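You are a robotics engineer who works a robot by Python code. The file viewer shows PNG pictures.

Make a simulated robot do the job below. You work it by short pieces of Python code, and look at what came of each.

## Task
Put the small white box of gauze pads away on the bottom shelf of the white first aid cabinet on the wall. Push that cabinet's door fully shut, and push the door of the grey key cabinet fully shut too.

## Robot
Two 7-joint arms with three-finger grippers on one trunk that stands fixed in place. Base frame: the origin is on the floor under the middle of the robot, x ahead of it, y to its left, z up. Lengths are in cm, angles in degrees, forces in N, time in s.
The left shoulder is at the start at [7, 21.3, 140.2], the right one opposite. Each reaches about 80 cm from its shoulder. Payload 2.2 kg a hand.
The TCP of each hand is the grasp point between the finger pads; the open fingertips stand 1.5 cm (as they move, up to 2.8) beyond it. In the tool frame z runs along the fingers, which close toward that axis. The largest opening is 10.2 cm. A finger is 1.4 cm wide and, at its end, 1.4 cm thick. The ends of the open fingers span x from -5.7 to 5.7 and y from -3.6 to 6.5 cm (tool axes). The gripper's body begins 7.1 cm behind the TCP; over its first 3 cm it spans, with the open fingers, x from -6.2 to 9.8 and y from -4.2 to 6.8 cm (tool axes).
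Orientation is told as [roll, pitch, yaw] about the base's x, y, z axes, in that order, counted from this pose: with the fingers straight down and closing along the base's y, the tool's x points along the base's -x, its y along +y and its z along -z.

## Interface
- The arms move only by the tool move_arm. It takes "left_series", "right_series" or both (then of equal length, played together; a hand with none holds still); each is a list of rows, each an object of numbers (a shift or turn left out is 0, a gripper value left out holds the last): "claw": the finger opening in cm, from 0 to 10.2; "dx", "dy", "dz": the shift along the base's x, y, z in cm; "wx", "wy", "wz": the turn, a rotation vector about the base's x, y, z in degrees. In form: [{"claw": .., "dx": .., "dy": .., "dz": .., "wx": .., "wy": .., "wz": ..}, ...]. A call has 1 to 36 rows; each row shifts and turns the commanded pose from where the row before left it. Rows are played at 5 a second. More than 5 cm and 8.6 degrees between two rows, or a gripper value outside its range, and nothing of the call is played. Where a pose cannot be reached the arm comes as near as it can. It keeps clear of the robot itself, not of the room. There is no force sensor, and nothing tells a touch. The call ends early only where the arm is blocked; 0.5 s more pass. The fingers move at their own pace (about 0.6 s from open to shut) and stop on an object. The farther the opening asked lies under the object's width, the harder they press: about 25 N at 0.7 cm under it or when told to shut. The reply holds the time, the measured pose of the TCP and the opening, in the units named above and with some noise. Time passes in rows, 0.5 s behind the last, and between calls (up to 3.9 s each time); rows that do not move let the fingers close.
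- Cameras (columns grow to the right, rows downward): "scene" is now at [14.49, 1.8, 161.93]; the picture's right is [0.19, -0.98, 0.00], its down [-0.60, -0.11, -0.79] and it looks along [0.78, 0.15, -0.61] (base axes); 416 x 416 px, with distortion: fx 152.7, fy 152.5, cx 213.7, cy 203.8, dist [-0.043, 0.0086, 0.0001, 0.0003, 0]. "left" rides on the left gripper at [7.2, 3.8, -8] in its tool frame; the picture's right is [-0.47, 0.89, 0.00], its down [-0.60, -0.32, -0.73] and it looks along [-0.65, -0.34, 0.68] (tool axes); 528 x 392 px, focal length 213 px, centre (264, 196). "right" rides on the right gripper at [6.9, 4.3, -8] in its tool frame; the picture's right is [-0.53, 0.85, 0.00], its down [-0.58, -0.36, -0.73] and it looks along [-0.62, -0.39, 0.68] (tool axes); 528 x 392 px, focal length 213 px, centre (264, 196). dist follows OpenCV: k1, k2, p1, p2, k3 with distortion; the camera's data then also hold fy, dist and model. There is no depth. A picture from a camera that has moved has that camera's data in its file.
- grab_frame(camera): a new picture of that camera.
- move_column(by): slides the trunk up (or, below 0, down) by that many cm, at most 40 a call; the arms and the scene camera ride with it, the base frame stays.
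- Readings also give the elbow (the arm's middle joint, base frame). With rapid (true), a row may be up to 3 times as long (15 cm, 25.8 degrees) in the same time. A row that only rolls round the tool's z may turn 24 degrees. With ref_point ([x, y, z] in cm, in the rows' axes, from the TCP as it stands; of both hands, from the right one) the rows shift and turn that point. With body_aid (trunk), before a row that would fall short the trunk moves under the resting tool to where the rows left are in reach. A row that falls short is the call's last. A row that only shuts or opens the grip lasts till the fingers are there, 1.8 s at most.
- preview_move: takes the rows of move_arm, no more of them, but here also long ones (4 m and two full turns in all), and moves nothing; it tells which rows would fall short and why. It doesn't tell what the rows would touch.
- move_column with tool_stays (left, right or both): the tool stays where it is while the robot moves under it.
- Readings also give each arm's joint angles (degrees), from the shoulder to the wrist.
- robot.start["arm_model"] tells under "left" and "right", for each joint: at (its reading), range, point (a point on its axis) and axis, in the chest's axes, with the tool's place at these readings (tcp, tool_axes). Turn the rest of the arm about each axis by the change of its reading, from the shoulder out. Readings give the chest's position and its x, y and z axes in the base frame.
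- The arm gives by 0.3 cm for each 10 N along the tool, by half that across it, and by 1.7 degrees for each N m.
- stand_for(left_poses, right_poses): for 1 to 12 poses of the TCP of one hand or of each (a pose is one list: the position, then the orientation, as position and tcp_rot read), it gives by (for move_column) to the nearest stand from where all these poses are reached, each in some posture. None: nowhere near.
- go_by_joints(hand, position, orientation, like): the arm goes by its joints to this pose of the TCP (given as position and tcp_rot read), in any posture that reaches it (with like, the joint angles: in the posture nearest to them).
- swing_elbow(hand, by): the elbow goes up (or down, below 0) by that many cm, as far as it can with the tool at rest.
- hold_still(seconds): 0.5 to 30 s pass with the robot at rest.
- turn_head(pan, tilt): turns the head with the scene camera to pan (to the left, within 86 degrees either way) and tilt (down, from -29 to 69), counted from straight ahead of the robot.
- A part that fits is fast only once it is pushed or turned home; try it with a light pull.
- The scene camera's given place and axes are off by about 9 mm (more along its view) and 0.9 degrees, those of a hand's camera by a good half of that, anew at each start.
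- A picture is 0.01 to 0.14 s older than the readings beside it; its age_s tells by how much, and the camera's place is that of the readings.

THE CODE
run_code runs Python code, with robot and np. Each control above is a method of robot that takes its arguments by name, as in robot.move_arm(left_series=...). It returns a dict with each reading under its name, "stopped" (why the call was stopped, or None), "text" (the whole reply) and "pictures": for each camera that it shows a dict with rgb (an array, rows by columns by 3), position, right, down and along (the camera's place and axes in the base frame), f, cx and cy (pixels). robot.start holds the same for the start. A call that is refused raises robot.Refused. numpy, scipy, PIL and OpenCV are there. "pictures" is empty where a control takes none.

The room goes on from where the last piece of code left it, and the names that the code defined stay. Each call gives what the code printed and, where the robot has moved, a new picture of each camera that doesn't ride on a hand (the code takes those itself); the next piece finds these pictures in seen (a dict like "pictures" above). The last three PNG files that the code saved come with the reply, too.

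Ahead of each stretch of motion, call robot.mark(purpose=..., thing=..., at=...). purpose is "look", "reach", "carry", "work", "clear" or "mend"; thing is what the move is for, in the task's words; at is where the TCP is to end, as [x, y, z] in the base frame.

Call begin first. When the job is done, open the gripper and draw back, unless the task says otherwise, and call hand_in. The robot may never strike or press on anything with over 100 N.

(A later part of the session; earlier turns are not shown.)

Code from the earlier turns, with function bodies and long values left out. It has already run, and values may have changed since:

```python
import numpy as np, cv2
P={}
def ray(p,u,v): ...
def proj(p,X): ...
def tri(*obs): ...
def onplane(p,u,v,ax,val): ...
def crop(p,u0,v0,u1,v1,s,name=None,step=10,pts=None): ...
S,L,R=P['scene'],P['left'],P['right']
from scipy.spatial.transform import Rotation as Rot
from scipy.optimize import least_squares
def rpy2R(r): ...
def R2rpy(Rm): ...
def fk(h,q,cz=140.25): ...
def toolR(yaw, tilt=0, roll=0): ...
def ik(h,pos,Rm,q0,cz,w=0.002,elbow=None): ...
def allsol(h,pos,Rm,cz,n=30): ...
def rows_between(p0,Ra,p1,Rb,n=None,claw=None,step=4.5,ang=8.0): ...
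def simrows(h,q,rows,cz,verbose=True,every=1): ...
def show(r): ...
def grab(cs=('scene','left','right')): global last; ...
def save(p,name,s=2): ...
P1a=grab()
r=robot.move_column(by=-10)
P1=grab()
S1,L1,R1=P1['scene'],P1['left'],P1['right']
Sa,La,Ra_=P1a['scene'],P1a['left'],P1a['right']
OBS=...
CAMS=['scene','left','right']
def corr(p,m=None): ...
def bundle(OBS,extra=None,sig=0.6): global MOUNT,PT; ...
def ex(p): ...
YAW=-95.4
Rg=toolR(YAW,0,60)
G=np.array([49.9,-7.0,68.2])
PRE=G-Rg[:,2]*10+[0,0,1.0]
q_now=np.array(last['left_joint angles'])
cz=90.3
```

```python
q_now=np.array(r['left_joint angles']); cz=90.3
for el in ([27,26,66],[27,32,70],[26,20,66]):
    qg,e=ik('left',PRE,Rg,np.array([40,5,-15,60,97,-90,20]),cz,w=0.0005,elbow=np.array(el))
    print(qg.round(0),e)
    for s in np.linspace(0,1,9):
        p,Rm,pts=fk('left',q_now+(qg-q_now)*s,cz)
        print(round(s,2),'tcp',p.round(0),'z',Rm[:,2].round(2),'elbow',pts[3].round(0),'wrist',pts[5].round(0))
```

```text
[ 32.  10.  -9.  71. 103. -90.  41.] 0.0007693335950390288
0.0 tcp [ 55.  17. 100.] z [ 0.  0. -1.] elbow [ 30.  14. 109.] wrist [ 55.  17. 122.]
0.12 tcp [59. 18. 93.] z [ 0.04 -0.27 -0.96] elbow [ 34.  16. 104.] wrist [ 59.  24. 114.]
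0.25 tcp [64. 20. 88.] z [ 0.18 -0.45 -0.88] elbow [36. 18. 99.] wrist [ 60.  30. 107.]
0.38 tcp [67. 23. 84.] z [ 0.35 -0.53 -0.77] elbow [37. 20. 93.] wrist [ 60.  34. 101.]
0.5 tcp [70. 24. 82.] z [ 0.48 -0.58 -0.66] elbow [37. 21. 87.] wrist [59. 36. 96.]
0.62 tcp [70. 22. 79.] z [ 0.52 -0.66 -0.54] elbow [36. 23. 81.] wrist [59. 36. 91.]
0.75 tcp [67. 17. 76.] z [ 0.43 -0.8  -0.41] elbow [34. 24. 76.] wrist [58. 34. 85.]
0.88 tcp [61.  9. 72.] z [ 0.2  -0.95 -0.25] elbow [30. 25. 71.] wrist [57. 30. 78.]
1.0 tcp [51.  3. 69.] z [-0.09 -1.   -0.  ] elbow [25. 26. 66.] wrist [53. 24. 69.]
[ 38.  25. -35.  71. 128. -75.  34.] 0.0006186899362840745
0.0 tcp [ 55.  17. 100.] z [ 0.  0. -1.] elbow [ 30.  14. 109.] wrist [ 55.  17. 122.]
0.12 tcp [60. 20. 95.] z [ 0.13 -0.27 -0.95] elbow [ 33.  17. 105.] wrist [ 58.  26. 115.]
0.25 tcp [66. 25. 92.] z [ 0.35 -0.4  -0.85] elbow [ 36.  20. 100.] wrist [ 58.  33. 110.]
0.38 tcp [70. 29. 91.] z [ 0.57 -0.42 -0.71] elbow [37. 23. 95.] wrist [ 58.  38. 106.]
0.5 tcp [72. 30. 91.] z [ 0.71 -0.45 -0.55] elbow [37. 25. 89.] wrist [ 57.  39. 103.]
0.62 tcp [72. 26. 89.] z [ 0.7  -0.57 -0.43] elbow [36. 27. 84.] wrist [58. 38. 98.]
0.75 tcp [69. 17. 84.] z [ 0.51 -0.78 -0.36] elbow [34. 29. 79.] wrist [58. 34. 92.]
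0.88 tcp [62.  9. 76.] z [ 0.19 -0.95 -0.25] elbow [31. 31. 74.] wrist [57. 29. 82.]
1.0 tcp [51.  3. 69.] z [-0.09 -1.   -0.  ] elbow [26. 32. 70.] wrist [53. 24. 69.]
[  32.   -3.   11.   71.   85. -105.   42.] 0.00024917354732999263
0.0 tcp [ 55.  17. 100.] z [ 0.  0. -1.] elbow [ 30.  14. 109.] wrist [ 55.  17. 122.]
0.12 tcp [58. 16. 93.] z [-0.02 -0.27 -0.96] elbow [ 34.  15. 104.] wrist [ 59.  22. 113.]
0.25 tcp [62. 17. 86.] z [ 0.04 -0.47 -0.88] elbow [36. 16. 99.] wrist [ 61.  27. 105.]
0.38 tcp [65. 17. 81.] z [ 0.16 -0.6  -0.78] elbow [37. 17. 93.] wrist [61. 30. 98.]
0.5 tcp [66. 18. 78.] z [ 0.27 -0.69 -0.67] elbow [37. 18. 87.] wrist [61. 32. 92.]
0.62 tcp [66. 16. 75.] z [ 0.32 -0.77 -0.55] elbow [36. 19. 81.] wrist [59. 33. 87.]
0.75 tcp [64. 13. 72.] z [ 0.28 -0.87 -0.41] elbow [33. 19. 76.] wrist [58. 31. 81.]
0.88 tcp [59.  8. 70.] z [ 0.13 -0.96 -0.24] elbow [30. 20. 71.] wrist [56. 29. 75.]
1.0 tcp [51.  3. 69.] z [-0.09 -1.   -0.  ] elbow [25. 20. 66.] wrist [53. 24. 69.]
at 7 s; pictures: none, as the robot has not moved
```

```python
qg,e=ik('left',PRE,Rg,np.array([32,0,5,71,90,-100,42]),cz,w=0.0005,elbow=np.array([25,22,66]))
print(qg.round(1))
robot.mark(purpose='reach',thing='small white box of gauze pads',at=G.tolist())
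r=robot.go_by_joints(hand='left',position=PRE.tolist(),orientation=R2rpy(Rg).tolist(),like=qg.tolist()); show(r)
P2=grab()
for c in P2: P2[c]['cam']=c
save(P2['scene'],'a.png',3);save(P2['left'],'b.png');save(P2['right'],'c.png')
```

```text
[ 31.3   1.1   4.4  71.1  90.8 -99.8  42.6]
{'stopped': None, 'clock': 14.2, 'left_position': [50.85, 3.02, 69.17], 'left_tcp_rot': [-90.1, 30.0, -5.3], 'left_finger_gap': 10.01, 'left_joint angles': [33.6, 17.6, -21.2, 71.2, 114.9, -81.9, 38.5], 'left_elbow': [25.32, 29.37, 67.48], 'right_position': [29.65, -18.61, 106.01], 'right_tcp_rot': [0.0, 0.0, 0.0], 'right_finger_gap': 9.95, 'right_joint angles': [160.9, 40.3, -107.4, 94.9, -33.1, 114.9, -120.6], 'right_elbow': [15.73, -38.96, 113.73], 'chest position': [0.08, -0.1, 90.32]}
at 14 s; pictures: scene, a.png, b.png, c.png
```

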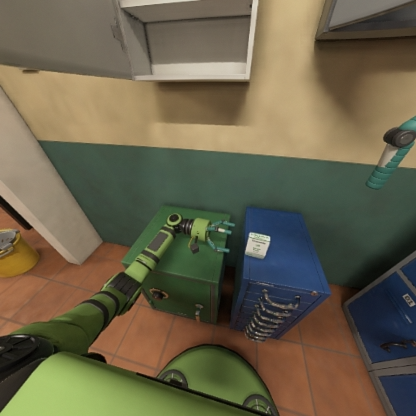

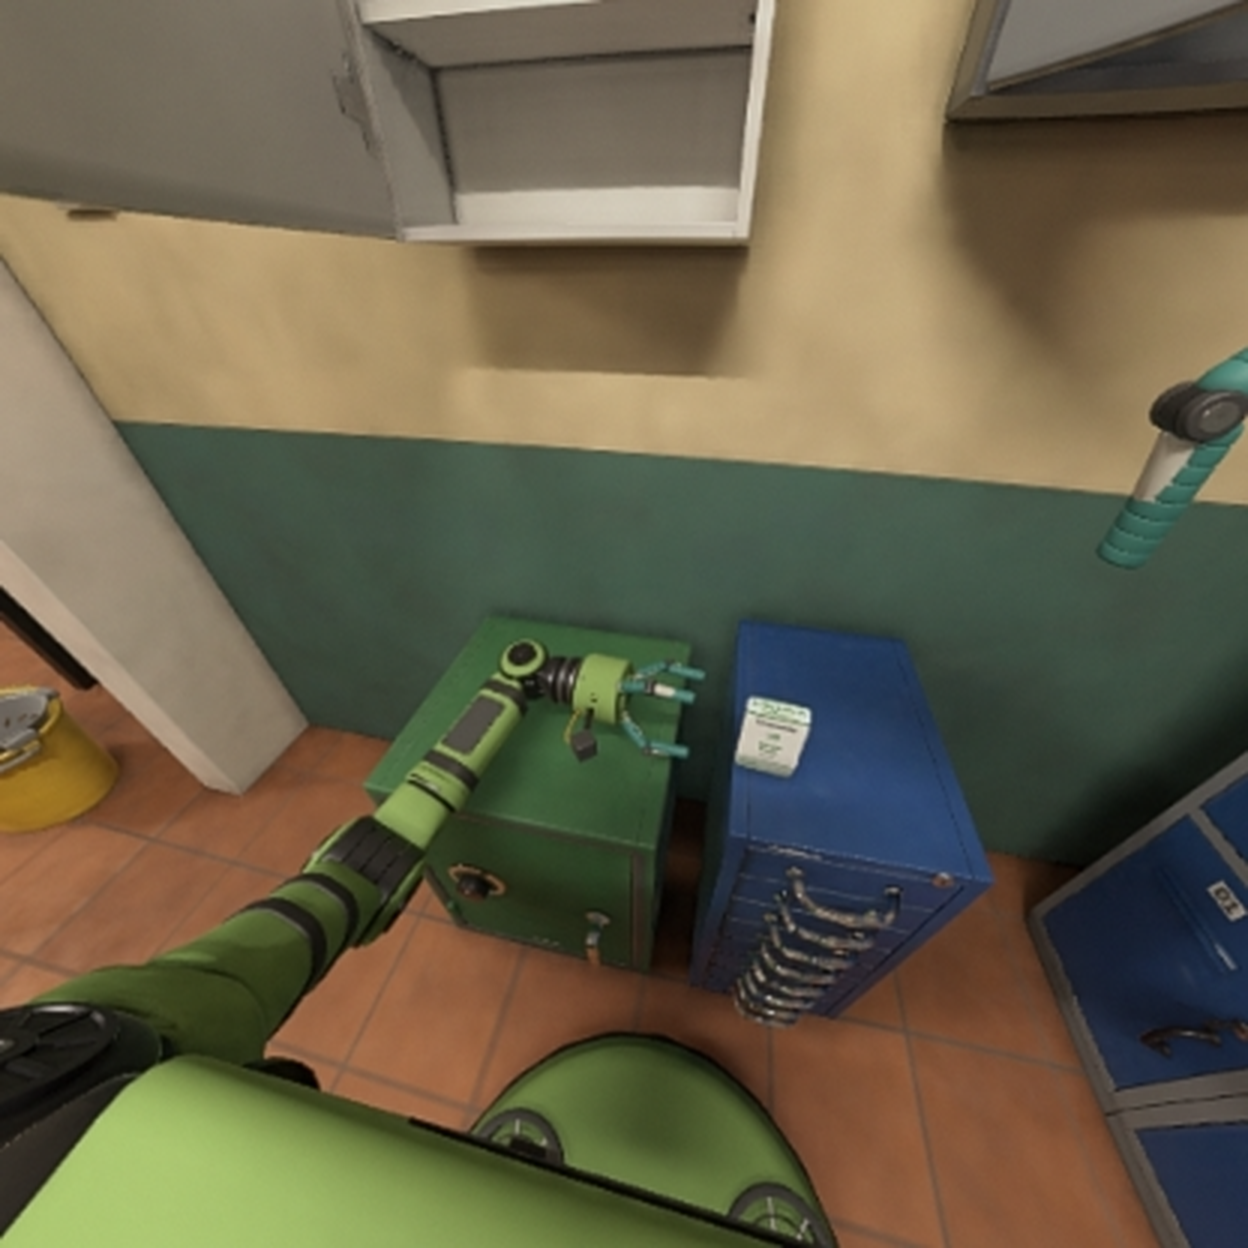

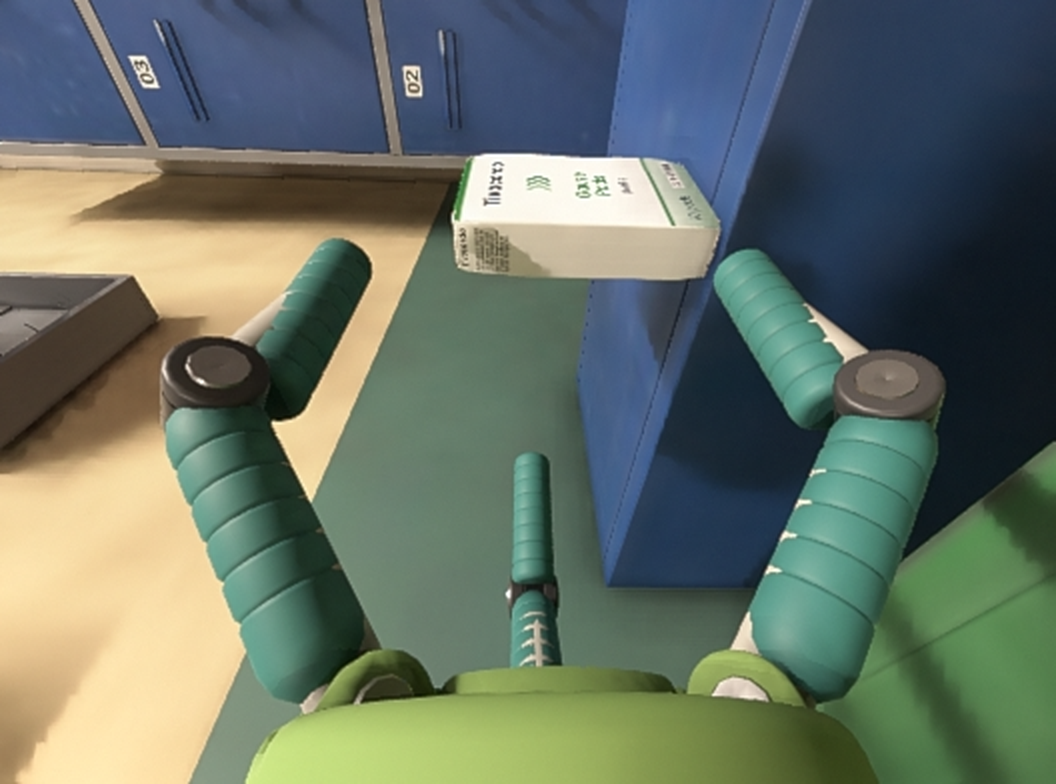

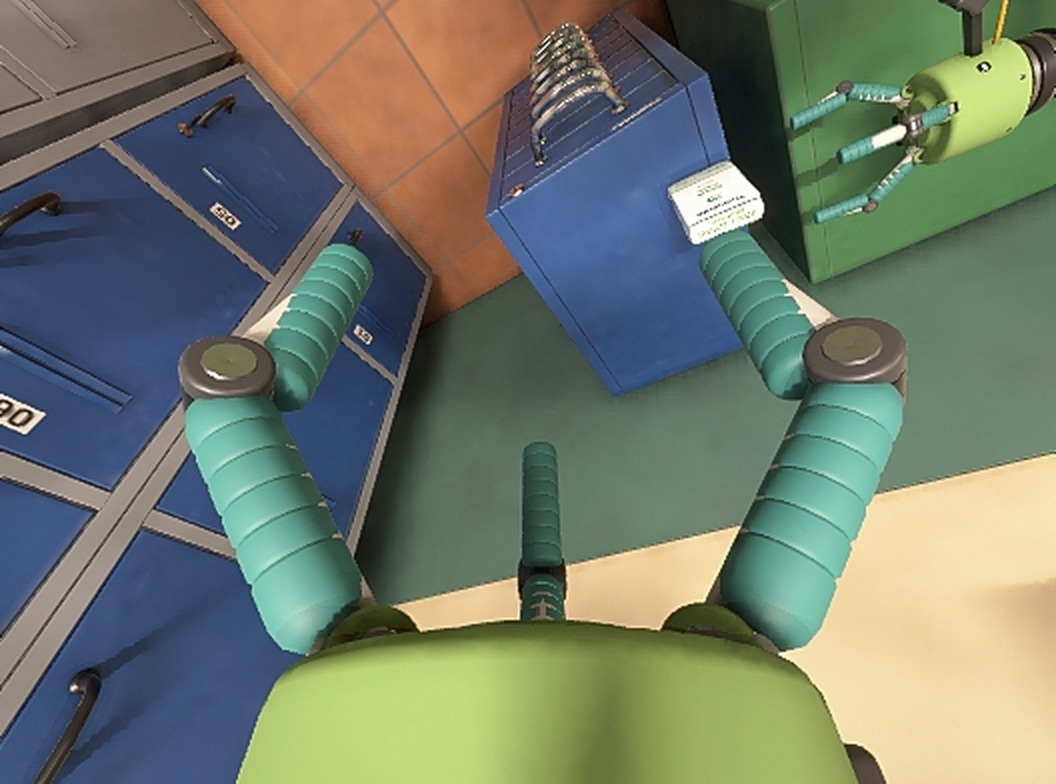

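```python
S2,L2,R2=P2['scene'],P2['left'],P2['right']
pts=[proj(corr(L2),PT[n])[0]-.5 for n in PT if n.startswith('box')]
print({n:(proj(corr(L2),PT[n])[0]-.5).round(1).tolist() for n in PT if n.startswith('box') or n in('blueBL','kbodyBBL')})
crop(L2,215,65,375,155,7,'a.png',pts=pts)
crop(S2,100,0,270,100,7,'b.png')
crop(S2,150,200,280,270,8,'c.png')
```

```text
{'blueBL': [302.8, 297.2], 'boxTBR': [235.4, 104.6], 'boxTBL': [225.3, 142.9], 'boxTFR': [235.3, 81.8], 'boxTFL': [231.8, 118.5], 'boxBFL': [362.7, 120.3], 'boxBFR': [341.7, 87.4], 'kbodyBBL': [-20.4, 237.6]}
at 14 s; pictures: a.png, b.png, c.png
```

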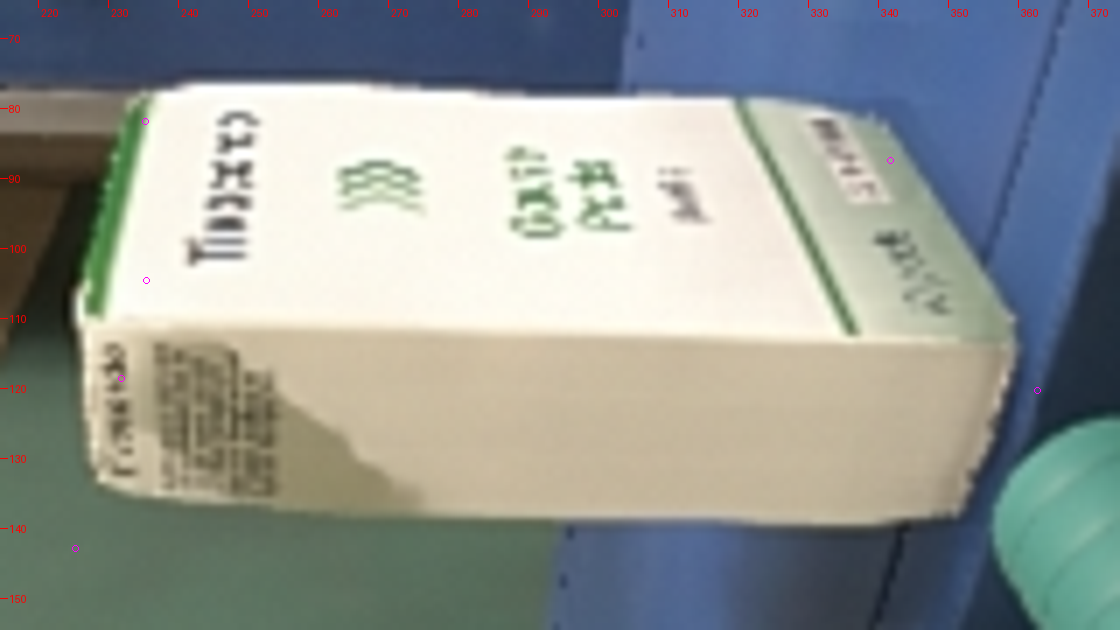

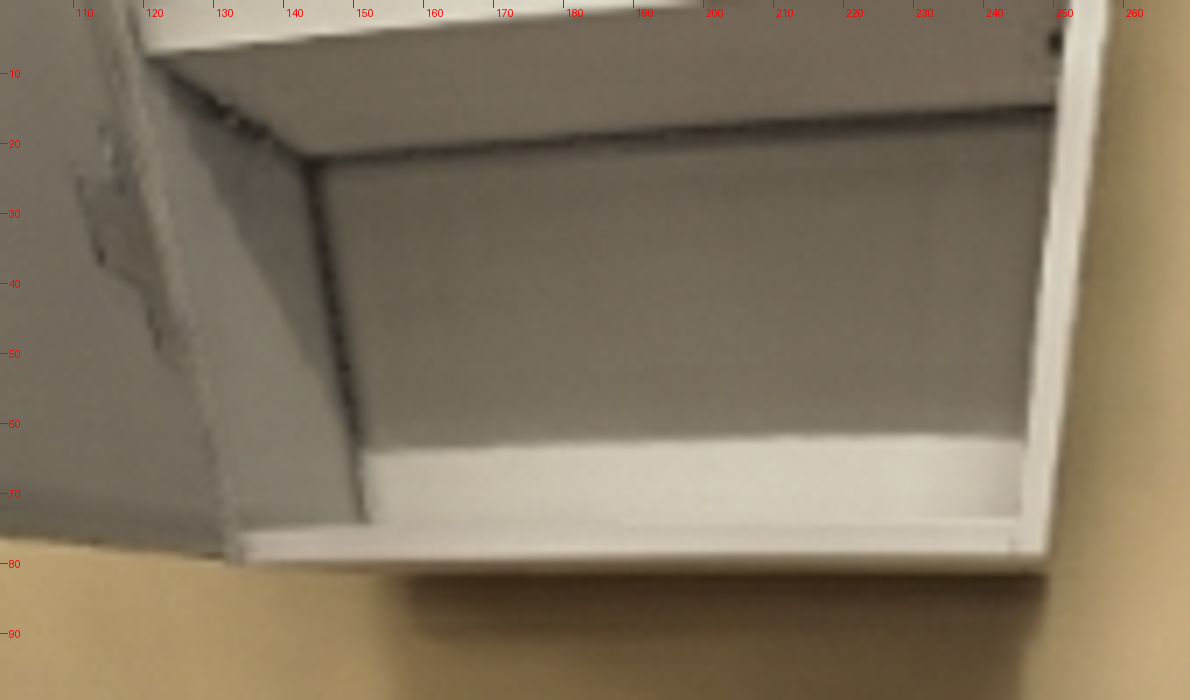

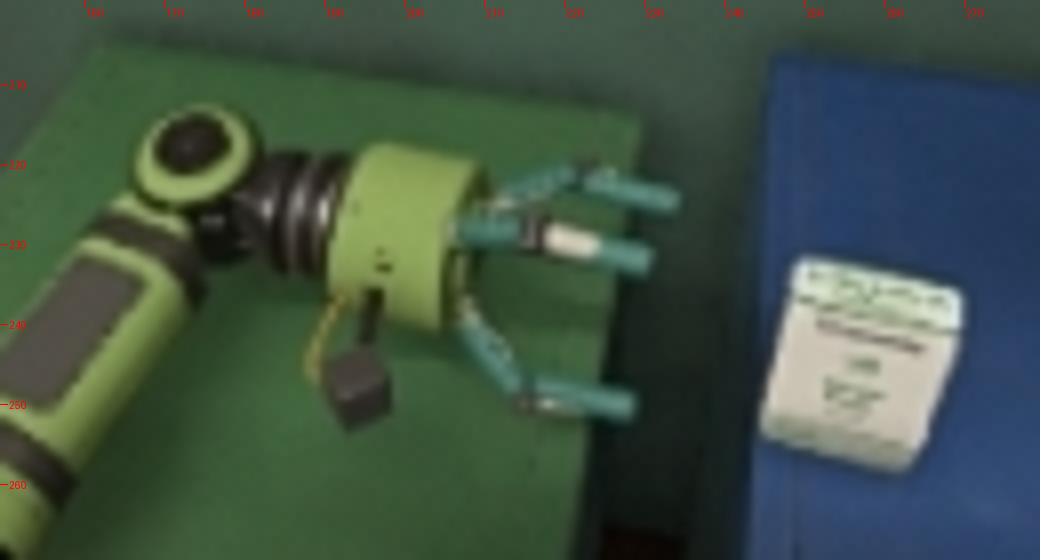

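```python
pL=np.array(r['left_position']); RL=rpy2R(r['left_tcp_rot'])
tips={f'tip{a}':pL+RL@np.array([5.72*np.cos(np.radians(a)),5.72*np.sin(np.radians(a)),1.5]) for a in (90,210,330)}
for n,X in tips.items(): print(n,X.round(2),(proj(corr(S2),X)[0]-.5).round(1),(proj(corr(R2),X)[0]-.5).round(1),(proj(corr(L2),X)[0]-.5).round(1))
crop(R2,380,20,500,130,8,'a.png',pts=[proj(corr(R2),X)[0]-.5 for X in tips.values()])
OBS['boxTFL'].append((L2,226,110));OBS['boxTFR'].append((L2,233.5,77.5));OBS['boxTBL'].append((L2,227.5,135.5));OBS['boxBFL'].append((L2,360,113));OBS['boxBFR'].append((L2,341,80.5));OBS['blueBL'].append((L2,303.5,292.5))
OBS['boxBBL']=[(L2,351.5,139),(L1,163,80.5)]
OBS['cabBL']=[(S2,131.5,80),(L,394.5,40)][:1]+[(S,162,205.5)]
OBS['sh1LB']=[(S2,143.5,22.5),(Sa,146,64)][:1]+[(S1,143.5,22.5)]
del OBS['sh1LB']
bundle(OBS,ex)
```

```text
tip90 [47.86  1.78 64.22] [228.7 251.3] [396.1  57.9] [365.7 132.2]
tip210 [56.41  1.   69.17] [234.3 225.7] [407.8 105.8] [259.4 230.5]
tip330 [47.87  1.8  74.13] [230.8 233.1] [420.3  74.8] [157.4 126.3]
scene [ 0.6   0.39 -1.09  0.4  -0.06 -0.64]
left [-0.26  0.24  0.04 -0.05 -0.22  0.56]
right [ 0.08  0.31 -0.63 -0.06 -0.39  0.03]
blueBL [80.01 -4.34 61.64] maxerr 1.2
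blueBR [ 80.13 -32.22  61.63] maxerr 1.0
blueFR [ 40.22 -31.93  61.66] maxerr 0.7
greenBR [80.37  4.14 53.99] maxerr 1.3
greenBL [80.5  45.8  53.99] maxerr 0.9
greenFR [40.7   4.03 53.99] maxerr 0.3
boxTBR [ 51.07 -11.67  72.23] maxerr 0.4
boxTBL [51.73 -4.67 72.29] maxerr 0.9
boxTFR [ 48.89 -11.39  72.23] maxerr 0.9
boxTFL [49.57 -4.53 72.16] maxerr 1.3
boxBFL [49.54 -4.6  61.94] maxerr 0.5
boxBFR [ 48.92 -11.43  61.69] maxerr 0.6
cabBR [ 67.18   1.76 114.99] maxerr 0.7
spot1 [ 68.31  12.68 116.03] maxerr 0.2
spot2 [ 71.9   23.79 116.03] maxerr 0.3
sh1spot [ 70.9   12.45 131.05] maxerr 0.5
sh1LFbot [ 68.08  36.45 129.84] maxerr 0.4
sh1RFbot [ 68.12   3.04 129.88] maxerr 0.3
wdoorBin [ 30.55  30.32 115.08] maxerr 0.2
wdoorBout [ 30.09  31.45 115.16] maxerr 0.2
kdoorBfree [ 48.41 -34.35 125.17] maxerr 0.6
kdoorBhinge [ 70.91 -15.52 125.18] maxerr 0.9
kbodyBBL [ 79.64 -15.36 124.85] maxerr 0.5
kbodyBFL [ 73.47 -15.58 124.95] maxerr 0.5
kknob [ 49.89 -29.43 139.44] maxerr 0.1
boxBBL [51.83 -4.87 61.81] maxerr 0.1
cabBL [ 67.35  37.59 114.92] maxerr 0.3
at 14 s; pictures: a.png
```

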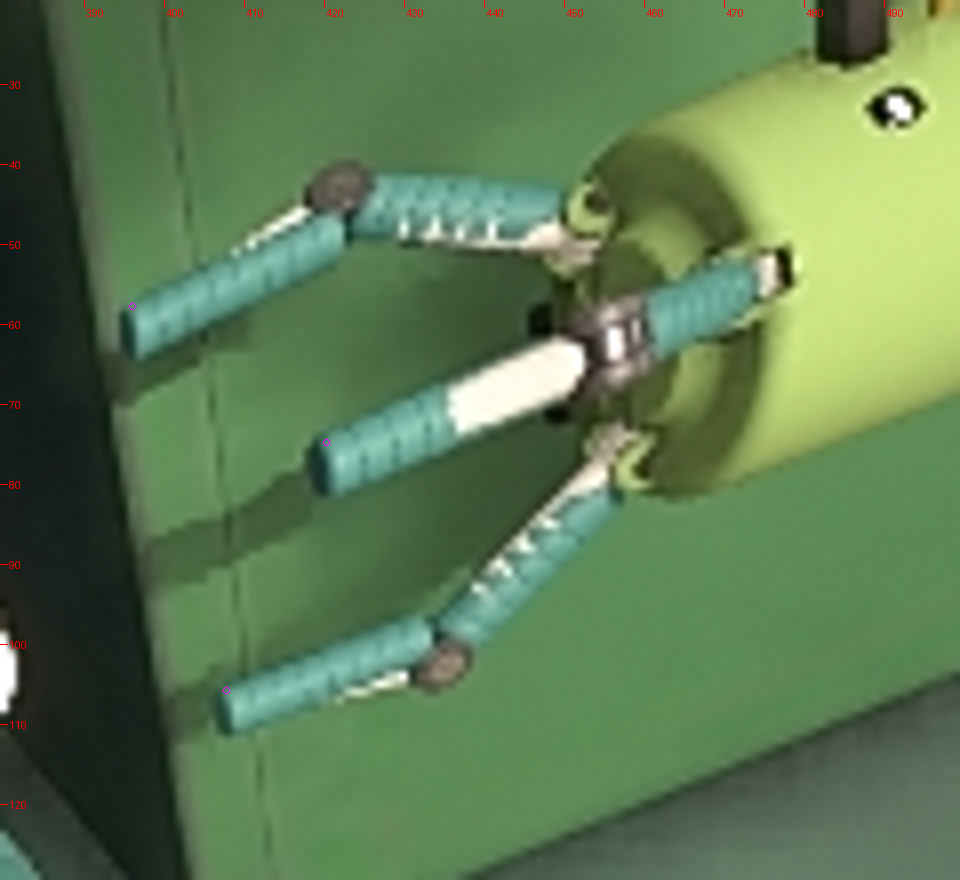

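```python
crop(L2,130,100,420,290,4,'a.png',pts=[proj(corr(L2),X)[0]-.5 for X in tips.values()])
KNOWN=[(S2,tips['tip90'],228.5,250.3,.6),(S2,tips['tip210'],234.2,224.8,.6),(S2,tips['tip330'],230.8,232,.6),
(R2,tips['tip90'],395.5,61.5,.7),(R2,tips['tip210'],407.5,108.3,.7),(R2,tips['tip330'],419.3,78.3,.7),
(L2,tips['tip210'],265.7,230.5,1.5),(L2,tips['tip90'],371,134,3),(L2,tips['tip330'],171,129,3)]
def bundle(OBS,extra=None,sig=0.6,quiet=False):
    global MOUNT,PT
    names=list(OBS); X0=np.concatenate([tri(*OBS[n])[0] for n in names])
    def f(x):
        M={c:x[6*i:6*i+6] for i,c in enumerate(CAMS)}; pts=dict(zip(names,x[18:].reshape(-1,3))); res=[]
        cache={}
        def C(p):
            if id(p) not in cache: cache[id(p)]=corr(p,M[p['cam']])
            return cache[id(p)]
        for n in names:
            for p,u,v in OBS[n]:
                res+=list((proj(C(p),pts[n])[0]-[u+.5,v+.5])/sig)
        for p,X,u,v,sg in KNOWN: res+=list((proj(C(p),X)[0]-[u+.5,v+.5])/sg)
        res+=list(M['scene']/np.array([.5,.5,.8,.55,.55,.55]))
        for c in CAMS[1:]: res+=list(M[c]/np.array([.3,.3,.4,.35,.35,.35]))
        if extra: res+=extra(pts)
        return np.array(res)
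    s=least_squares(f,np.r_[np.zeros(18),X0],loss='soft_l1')
    MOUNT={c:s.x[6*i:6*i+6] for i,c in enumerate(CAMS)}; PT=dict(zip(names,s.x[18:].reshape(-1,3)))
    for c in CAMS: print(c,MOUNT[c].round(2))
    for n in names: print(n,PT[n].round(2),'maxerr',np.abs([proj(corr(p),PT[n])[0]-[u+.5,v+.5] for p,u,v in OBS[n]]).max().round(1))
    print([ (proj(corr(p),X)[0]-[u+.5,v+.5]).round(1).tolist() for p,X,u,v,sg in KNOWN])
bundle(OBS,ex)
```

```text
scene [ 0.31  0.64 -1.57  0.39 -0.07 -0.63]
left [-0.38 -0.09 -0.44  0.01 -0.23  0.56]
right [-0.02 -0.03 -1.19 -0.04 -0.42  0.01]
blueBL [79.33 -4.16 61.8 ] maxerr 1.1
blueBR [ 79.44 -31.97  61.79] maxerr 1.0
blueFR [ 39.6  -31.69  61.81] maxerr 0.7
greenBR [79.66  4.34 54.18] maxerr 1.4
greenBL [79.81 45.94 54.18] maxerr 0.9
greenFR [40.05  4.24 54.18] maxerr 0.3
boxTBR [ 50.44 -11.44  72.36] maxerr 0.4
boxTBL [51.11 -4.45 72.41] maxerr 0.9
boxTFR [ 48.28 -11.16  72.36] maxerr 1.0
boxTFL [48.96 -4.3  72.29] maxerr 1.2
boxBFL [48.92 -4.37 62.12] maxerr 0.5
boxBFR [ 48.32 -11.2   61.85] maxerr 0.4
cabBR [ 66.55   1.96 115.08] maxerr 0.6
spot1 [ 67.65  12.88 116.19] maxerr 0.3
spot2 [ 71.24  23.97 116.2 ] maxerr 0.3
sh1spot [ 70.23  12.65 131.19] maxerr 0.5
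sh1LFbot [ 67.48  36.62 129.93] maxerr 0.4
sh1RFbot [ 67.51   3.23 129.97] maxerr 0.3
wdoorBin [ 29.96  30.51 115.18] maxerr 0.2
wdoorBout [ 29.5   31.65 115.26] maxerr 0.2
kdoorBfree [ 47.8  -34.14 125.26] maxerr 0.6
kdoorBhinge [ 70.29 -15.31 125.27] maxerr 0.9
kbodyBBL [ 79.02 -15.15 124.93] maxerr 0.6
kbodyBFL [ 72.85 -15.38 125.03] maxerr 0.6
kknob [ 49.27 -29.19 139.56] maxerr 0.1
boxBBL [51.21 -4.63 62.  ] maxerr 0.0
cabBL [ 66.76  37.78 115.01] maxerr 0.3
[[0.3, 0.0], [-0.1, 0.3], [0.1, 0.3], [0.1, -0.6], [-0.0, -0.5], [-0.1, -0.4], [-0.5, -0.8], [-3.2, 2.3], [1.4, 2.7]]
at 14 s; pictures: a.png
```

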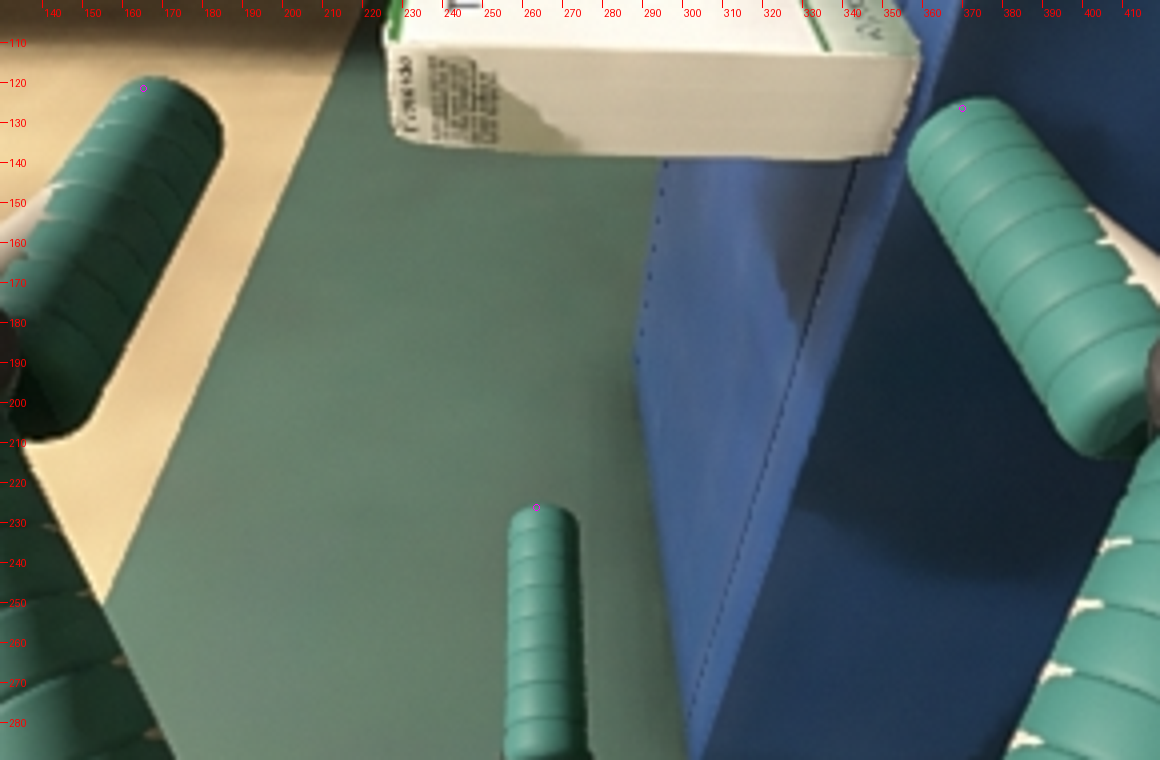

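```python
CMD={'left':[PRE.copy(),Rg.copy()],'right':[np.array([29.6,-18.62,106.1]),rpy2R([0,0,0])]}
def mkrows(h,wps,commit=True):
    # wps: list of (pos,R or None,claw or None[,n])
    p,Rm=CMD[h]; rows=[]
    for w in wps:
        p1=np.array(w[0],float) if w[0] is not None else p; R1_=w[1] if w[1] is not None else Rm
        rows+=rows_between(p,Rm,p1,R1_,n=w[3] if len(w)>3 else None,claw=w[2],step=4.8,ang=8.4)
        p,Rm=p1,R1_
    if commit: CMD[h]=[p,Rm]
    return rows
def G2():
    o=grab()
    for c in o:o[c]['cam']=c
    return o
G=np.array([49.3,-7.0,68.5])
robot.mark(purpose='reach',thing='small white box of gauze pads',at=G.tolist())
rows=mkrows('left',[([50.2,1.0,68.8],None,8.5,1),([49.75,-1.8,68.5],None,8.5,1),([49.55,-4.4,68.5],None,8.5,1),([49.38,-6.2,68.5],None,8.5,1),(G,None,8.5,1)])
r=robot.move_arm(left_series=rows); show(r)
P3=G2()
save(P3['left'],'b.png'); crop(P3['scene'],190,200,300,280,8,'a.png'); crop(P3['right'],310,30,470,150,6,'c.png')
```

```text
{'stopped': None, 'clock': 15.6, 'left_position': [49.22, -6.98, 68.64], 'left_tcp_rot': [-90.0, 29.9, -5.3], 'left_finger_gap': 8.28, 'left_joint angles': [32.7, 9.2, -28.3, 74.2, 109.0, -71.2, 40.4], 'left_elbow': [25.24, 24.66, 66.62], 'right_position': [29.65, -18.61, 106.01], 'right_tcp_rot': [0.0, 0.0, 0.0], 'right_finger_gap': 9.95, 'right_joint angles': [160.9, 40.2, -107.4, 94.8, -33.1, 115.0, -120.6], 'right_elbow': [15.73, -38.96, 113.73], 'chest position': [0.08, -0.1, 90.3]}
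at 16 s; pictures: scene, b.png, a.png, c.png
```

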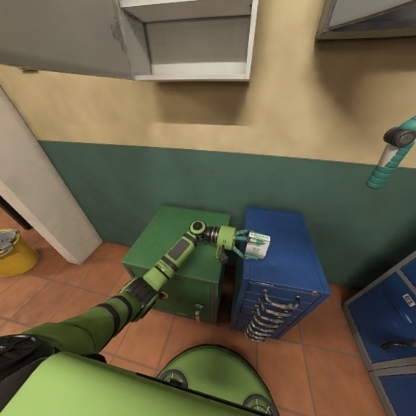

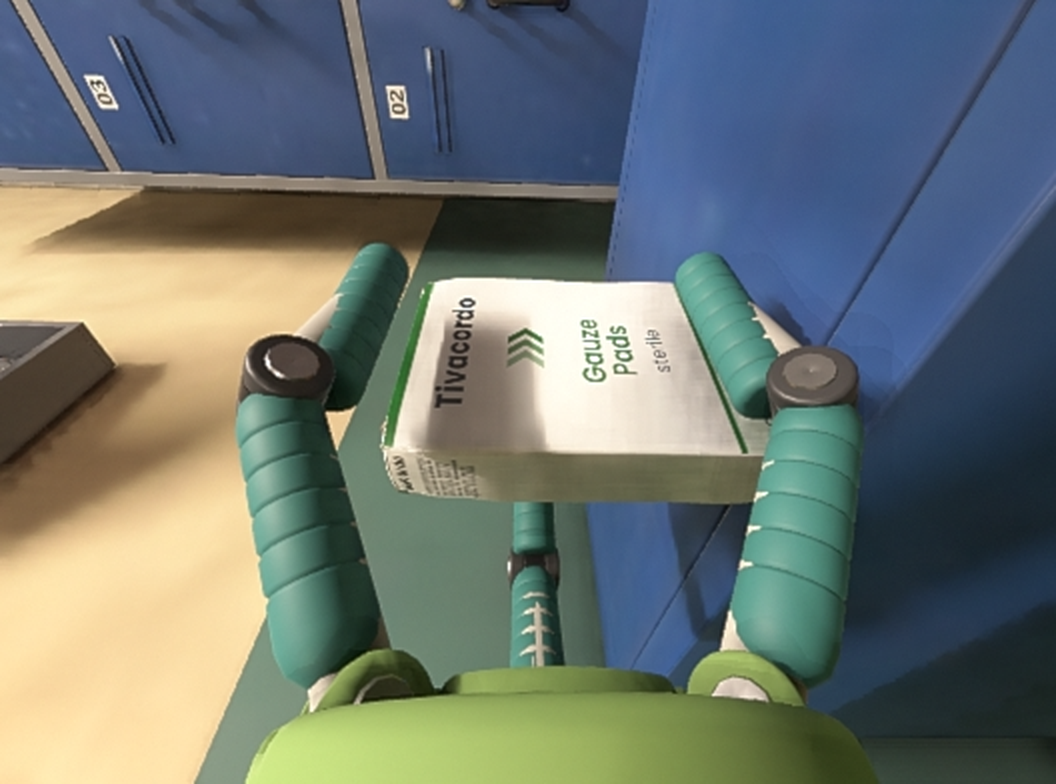

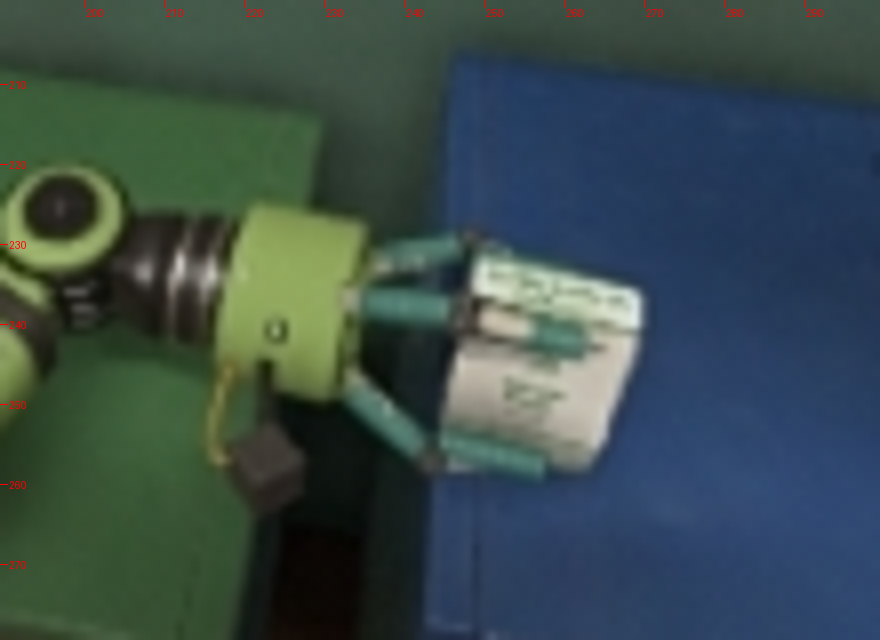

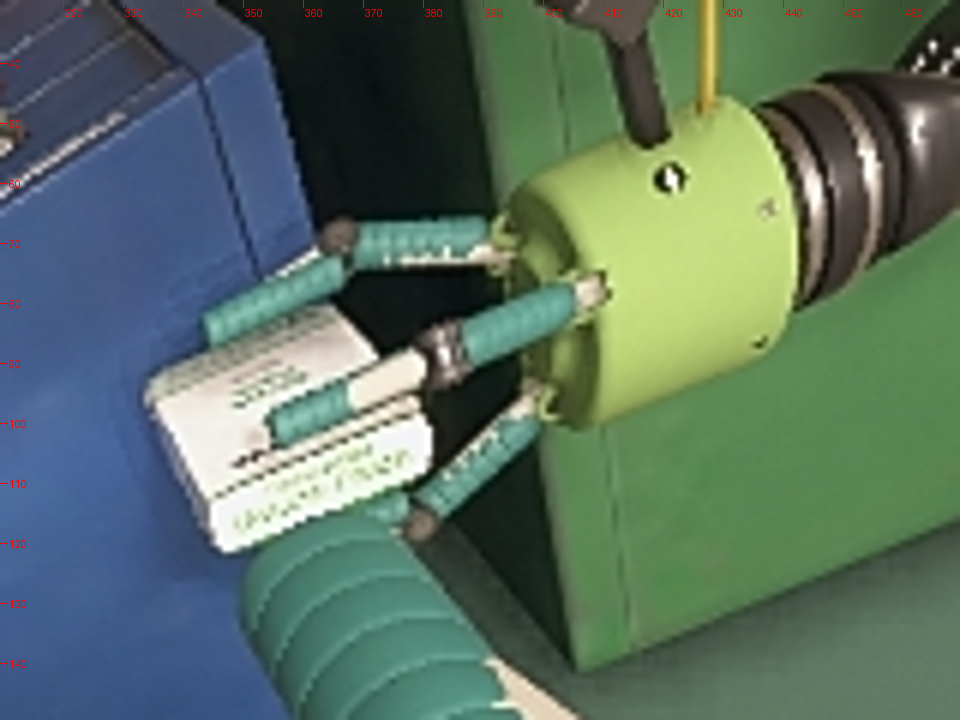

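```python
L3=P3['left']
def tri2(*obs): return tri(*[(corr(p),u+.5,v+.5) for p,u,v in obs])
def onp(p,u,v,ax,val): return onplane(corr(p),u+.5,v+.5,ax,val)
for n,o in {'TFL':[(L2,226,110),(L3,191.5,221.5)],'TFR':[(L2,233.5,77.5),(L3,213,140)],'stripeL':[(L2,336.5,112.3),(L3,372,226)],'TBL':[(L2,228.5,134),(L3,198.5,243.5)]}.items():
    X,e=tri2(*o); print(n,X,e,'lat(+back),along,up',round((X-r['left_position'])@np.array([np.cos(np.radians(-5.4)),np.sin(np.radians(-5.4)),0]),2),round((X-r['left_position'])@Rg[:,2],2))
crop(L3,170,115,440,290,4,'a.png',pts=[proj(corr(L3),PT[n])[0]-.5 for n in PT if n.startswith('box')])
```

```text
TFL [49.02 -4.55 72.42] [[-1.0, -0.4], [1.7, 0.4]] lat(+back),along,up -0.43 -2.4
TFR [ 48.25 -10.96  72.42] [[-0.7, -0.3], [1.0, 0.4]] lat(+back),along,up -0.59 4.05
stripeL [49.03 -4.5  64.  ] [[-1.5, 0.7], [2.7, -0.6]] lat(+back),along,up -0.42 -2.45
TBL [51.08 -4.81 72.47] [[-1.4, -0.4], [2.3, 0.4]] lat(+back),along,up 1.65 -2.34
at 16 s; pictures: a.png
```

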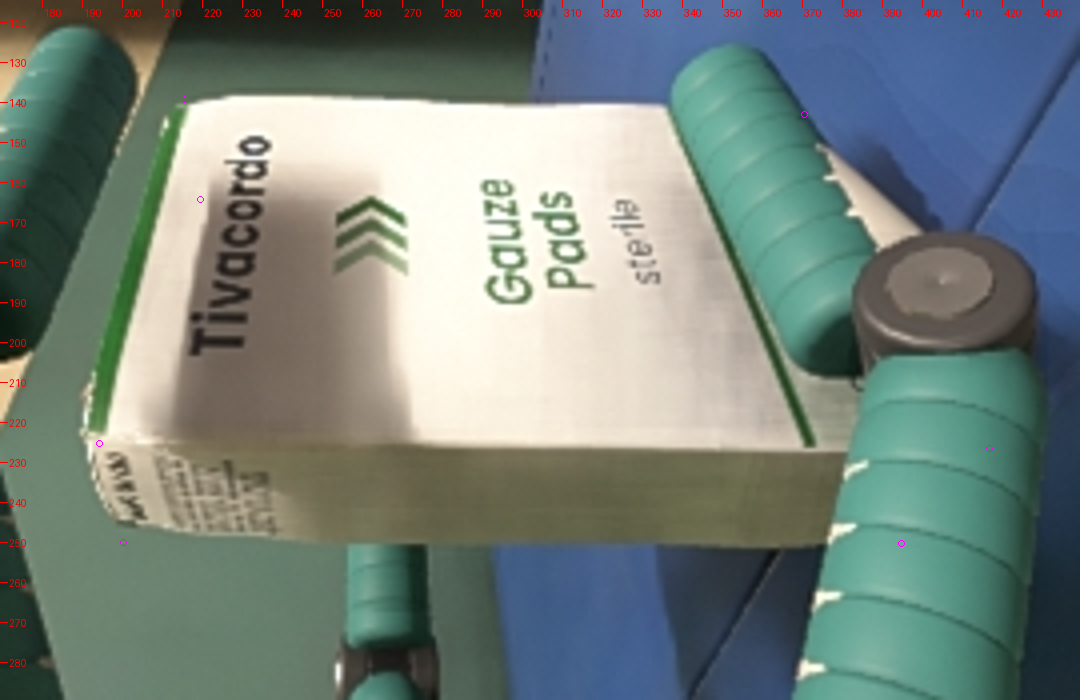

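```python
robot.mark(purpose='reach',thing='small white box of gauze pads',at=G.tolist())
r=robot.move_arm(left_series=[{'claw':2.0}]); show(r)
P4=G2()
save(P4['left'],'b.png'); crop(P4['right'],310,30,470,150,6,'c.png')
```

```text
{'stopped': None, 'clock': 16.4, 'left_position': [49.21, -6.99, 68.63], 'left_tcp_rot': [-90.0, 29.9, -5.2], 'left_finger_gap': 3.46, 'left_joint angles': [32.7, 9.2, -28.3, 74.3, 108.9, -71.1, 40.4], 'left_elbow': [25.24, 24.66, 66.62], 'right_position': [29.65, -18.61, 106.01], 'right_tcp_rot': [0.0, 0.0, 0.0], 'right_finger_gap': 9.95, 'right_joint angles': [160.9, 40.3, -107.4, 94.8, -33.1, 115.0, -120.6], 'right_elbow': [15.73, -38.96, 113.73], 'chest position': [0.08, -0.1, 90.3]}
at 16 s; pictures: scene, b.png, c.png
```

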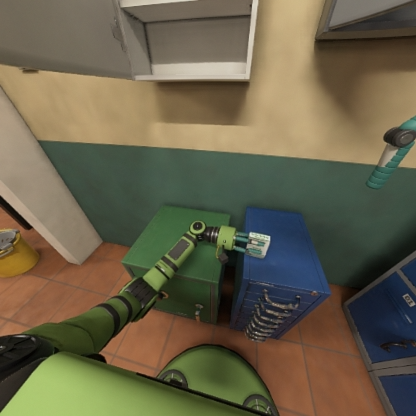

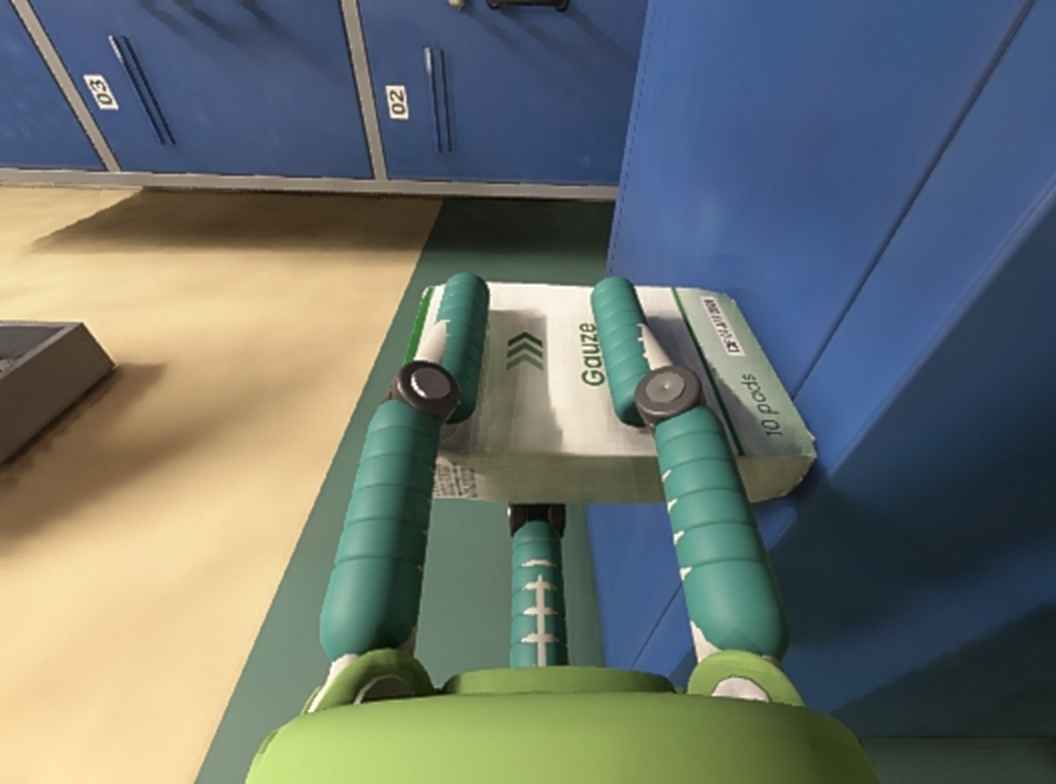

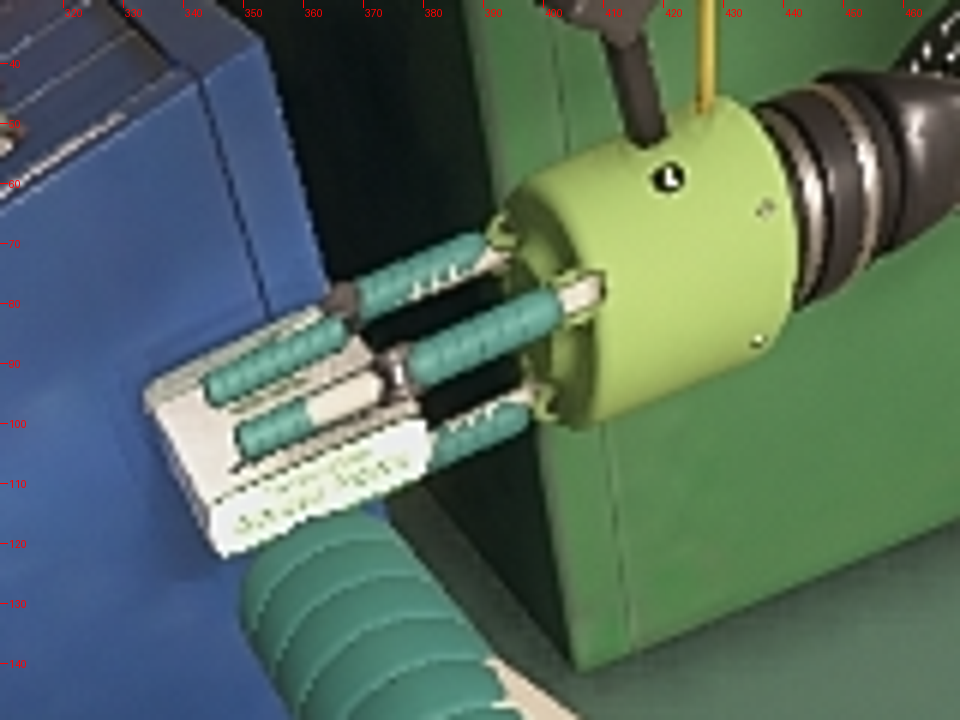

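```python
from scipy.interpolate import CubicSpline
from scipy.spatial.transform import Slerp, RotationSpline
def smooth_rows(h,wps,claw=None,step=4.3,ang=7.5,commit=True,ease=True,n=None):
    # wps: list of (pos,R); spline through the present command and the waypoints
    ps=[CMD[h][0]]+[np.array(w[0],float) for w in wps]; Rs=[CMD[h][1]]+[w[1] for w in wps]
    seg=[max(np.linalg.norm(ps[i+1]-ps[i])/step,np.degrees(Rot.from_matrix(Rs[i+1]@Rs[i].T).magnitude())/ang,1e-3) for i in range(len(wps))]
    T=np.r_[0,np.cumsum(seg)]
    from scipy.interpolate import PchipInterpolator
    fp=PchipInterpolator(T,np.array(ps)); rv=np.array([Rot.from_matrix(Rm@Rs[0].T).as_rotvec() for Rm in Rs]); fr=PchipInterpolator(T,rv)
    tt=np.linspace(0,T[-1],400); PP=fp(tt); RR=Rot.from_rotvec(fr(tt))*Rot.from_matrix(Rs[0])
    ds=np.maximum(np.linalg.norm(np.diff(PP,axis=0),axis=1)/step,np.degrees((RR[1:]*RR[:-1].inv()).magnitude())/ang)
    s=np.r_[0,np.cumsum(ds)]
    if n is None: n=int(np.ceil(s[-1]+(1 if ease else 0)))
    w=np.ones(n)
    if ease and n>=3: w[0]=w[-1]=.5
    tk=np.interp(np.r_[0,np.cumsum(w)]/w.sum()*s[-1],s,tt)
    Pk=fp(tk); Rk=Rot.from_rotvec(fr(tk))*Rot.from_matrix(Rs[0]); rows=[]
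    for i in range(n):
        d=Pk[i+1]-Pk[i]; wv=(Rk[i+1]*Rk[i].inv()).as_rotvec(degrees=True)
        row=dict(zip(['dx','dy','dz','wx','wy','wz'],[float(x) for x in np.r_[d,wv]]))
        if claw is not None: row['claw']=claw
        rows.append(row)
    if commit: CMD[h]=[ps[-1],Rs[-1]]
    return rows
keep=[CMD['left'][0].copy(),CMD['left'][1].copy()]
CMD['left'][0]=CMD['left'][0]+[0,0,20]
Rp=toolR(-5,0,60)
rows=smooth_rows('left',[([51.5,4,109],toolR(-50,0,60)),([58,16,124.4],Rp)])
rows2=smooth_rows('left',[([71.6,14.8,124.4],Rp)])
CMD['left']=keep
print(len(rows),robot.preview_move(left_series=rows+rows2)['text'])
q=simrows('left',np.array(r['left_joint angles']),rows+rows2,110.3,every=2)
```

```text
14 every row is in reach
0 [49. -6. 90.] [ 31.  11. -27.  81. 107. -67.  46.] elbow [24. 26. 86.] wrist [50. 15. 90.] 0.0
2 [50. -3. 97.] [ 27.  19. -24. 103.  96. -53.  67.] elbow [23. 30. 86.] wrist [45. 18. 97.] 0.0
4 [ 50.   0. 103.] [ 27.  23. -20. 118.  76. -47.  94.] elbow [22. 32. 87.] wrist [ 41.  20. 103.] 0.0
6 [ 51.   4. 109.] [ 31.  21. -15. 128.  54. -55. 117.] elbow [24. 31. 87.] wrist [ 38.  20. 109.] 0.0
8 [ 53.   7. 114.] [ 38.  18. -13. 132.  37. -68. 131.] elbow [27. 30. 89.] wrist [ 36.  20. 114.] 0.0
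10 [ 55.  11. 119.] [ 49.  16. -13. 131.  24. -80. 138.] elbow [31. 29. 93.] wrist [ 35.  19. 119.] 0.0
12 [ 57.  15. 123.] [ 59.  14. -16. 125.  11. -88. 141.] elbow [34. 28. 97.] wrist [ 36.  18. 123.] 0.0
14 [ 60.  16. 124.] [ 62.  14. -17. 119.   8. -86. 141.] elbow [34. 28. 99.] wrist [ 38.  18. 125.] 0.0
16 [ 66.  15. 124.] [ 65.  12. -19. 102.   7. -73. 140.] elbow [ 35.  26. 100.] wrist [ 45.  17. 125.] 0.0
18 [ 72.  15. 124.] [ 69.   9. -20.  88.   6. -63. 139.] elbow [ 36.  25. 102.] wrist [ 50.  16. 125.] 0.0
at 16 s; pictures: scene
```

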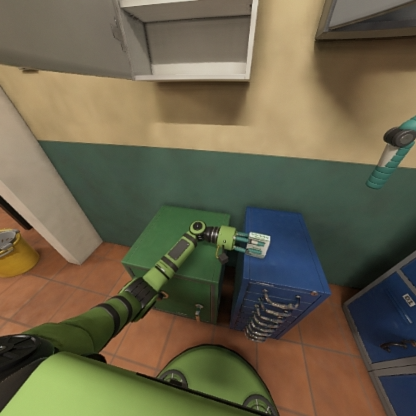

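```python
robot.mark(purpose='carry',thing='small white box of gauze pads',at=[71.6,14.3,123.0])
r=robot.move_column(by=20); show(r)
P5=G2()
if abs(r['left_finger_gap']-3.46)<0.4 and r['stopped'] is None:
    CMD['left'][0]=CMD['left'][0]+[0,0,20]; CMD['right'][0]=CMD['right'][0]+[0,0,20]
    rows=smooth_rows('left',[([51.5,3.5,109],toolR(-50,0,60)),([58,15.5,124.4],Rp)])
    r=robot.move_arm(left_series=rows); show(r)
P6=G2()
save(P6['scene'],'a.png',3);save(P6['left'],'b.png');save(P6['right'],'c.png')
```

```text
{'stopped': None, 'clock': 19.2, 'left_position': [49.31, -6.96, 88.48], 'left_tcp_rot': [-90.0, 29.9, -5.2], 'left_finger_gap': 3.46, 'left_joint angles': [32.9, 9.4, -28.6, 74.1, 109.3, -70.9, 40.2], 'left_elbow': [25.33, 24.91, 86.22], 'right_position': [29.49, -18.67, 126.01], 'right_tcp_rot': [0.0, 0.0, 0.0], 'right_finger_gap': 9.95, 'right_joint angles': [160.8, 40.3, -107.2, 94.9, -33.1, 115.0, -120.4], 'right_elbow': [15.69, -38.73, 133.3], 'chest position': [-0.07, -0.12, 110.21]}
{'stopped': None, 'clock': 22.7, 'left_position': [57.71, 15.57, 124.65], 'left_tcp_rot': [-90.0, 29.9, 85.1], 'left_finger_gap': 3.46, 'left_joint angles': [62.8, 16.5, -19.3, 122.2, 9.6, -89.1, 144.7], 'left_elbow': [34.27, 28.81, 99.37], 'right_position': [29.57, -18.6, 126.07], 'right_tcp_rot': [0.0, 0.0, 0.0], 'right_finger_gap': 9.95, 'right_joint angles': [160.8, 40.2, -107.1, 94.6, -33.1, 115.2, -120.5], 'right_elbow': [15.98, -38.74, 133.48], 'chest position': [0.01, 0.09, 110.13]}
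at 23 s; pictures: scene, a.png, b.png, c.png
```

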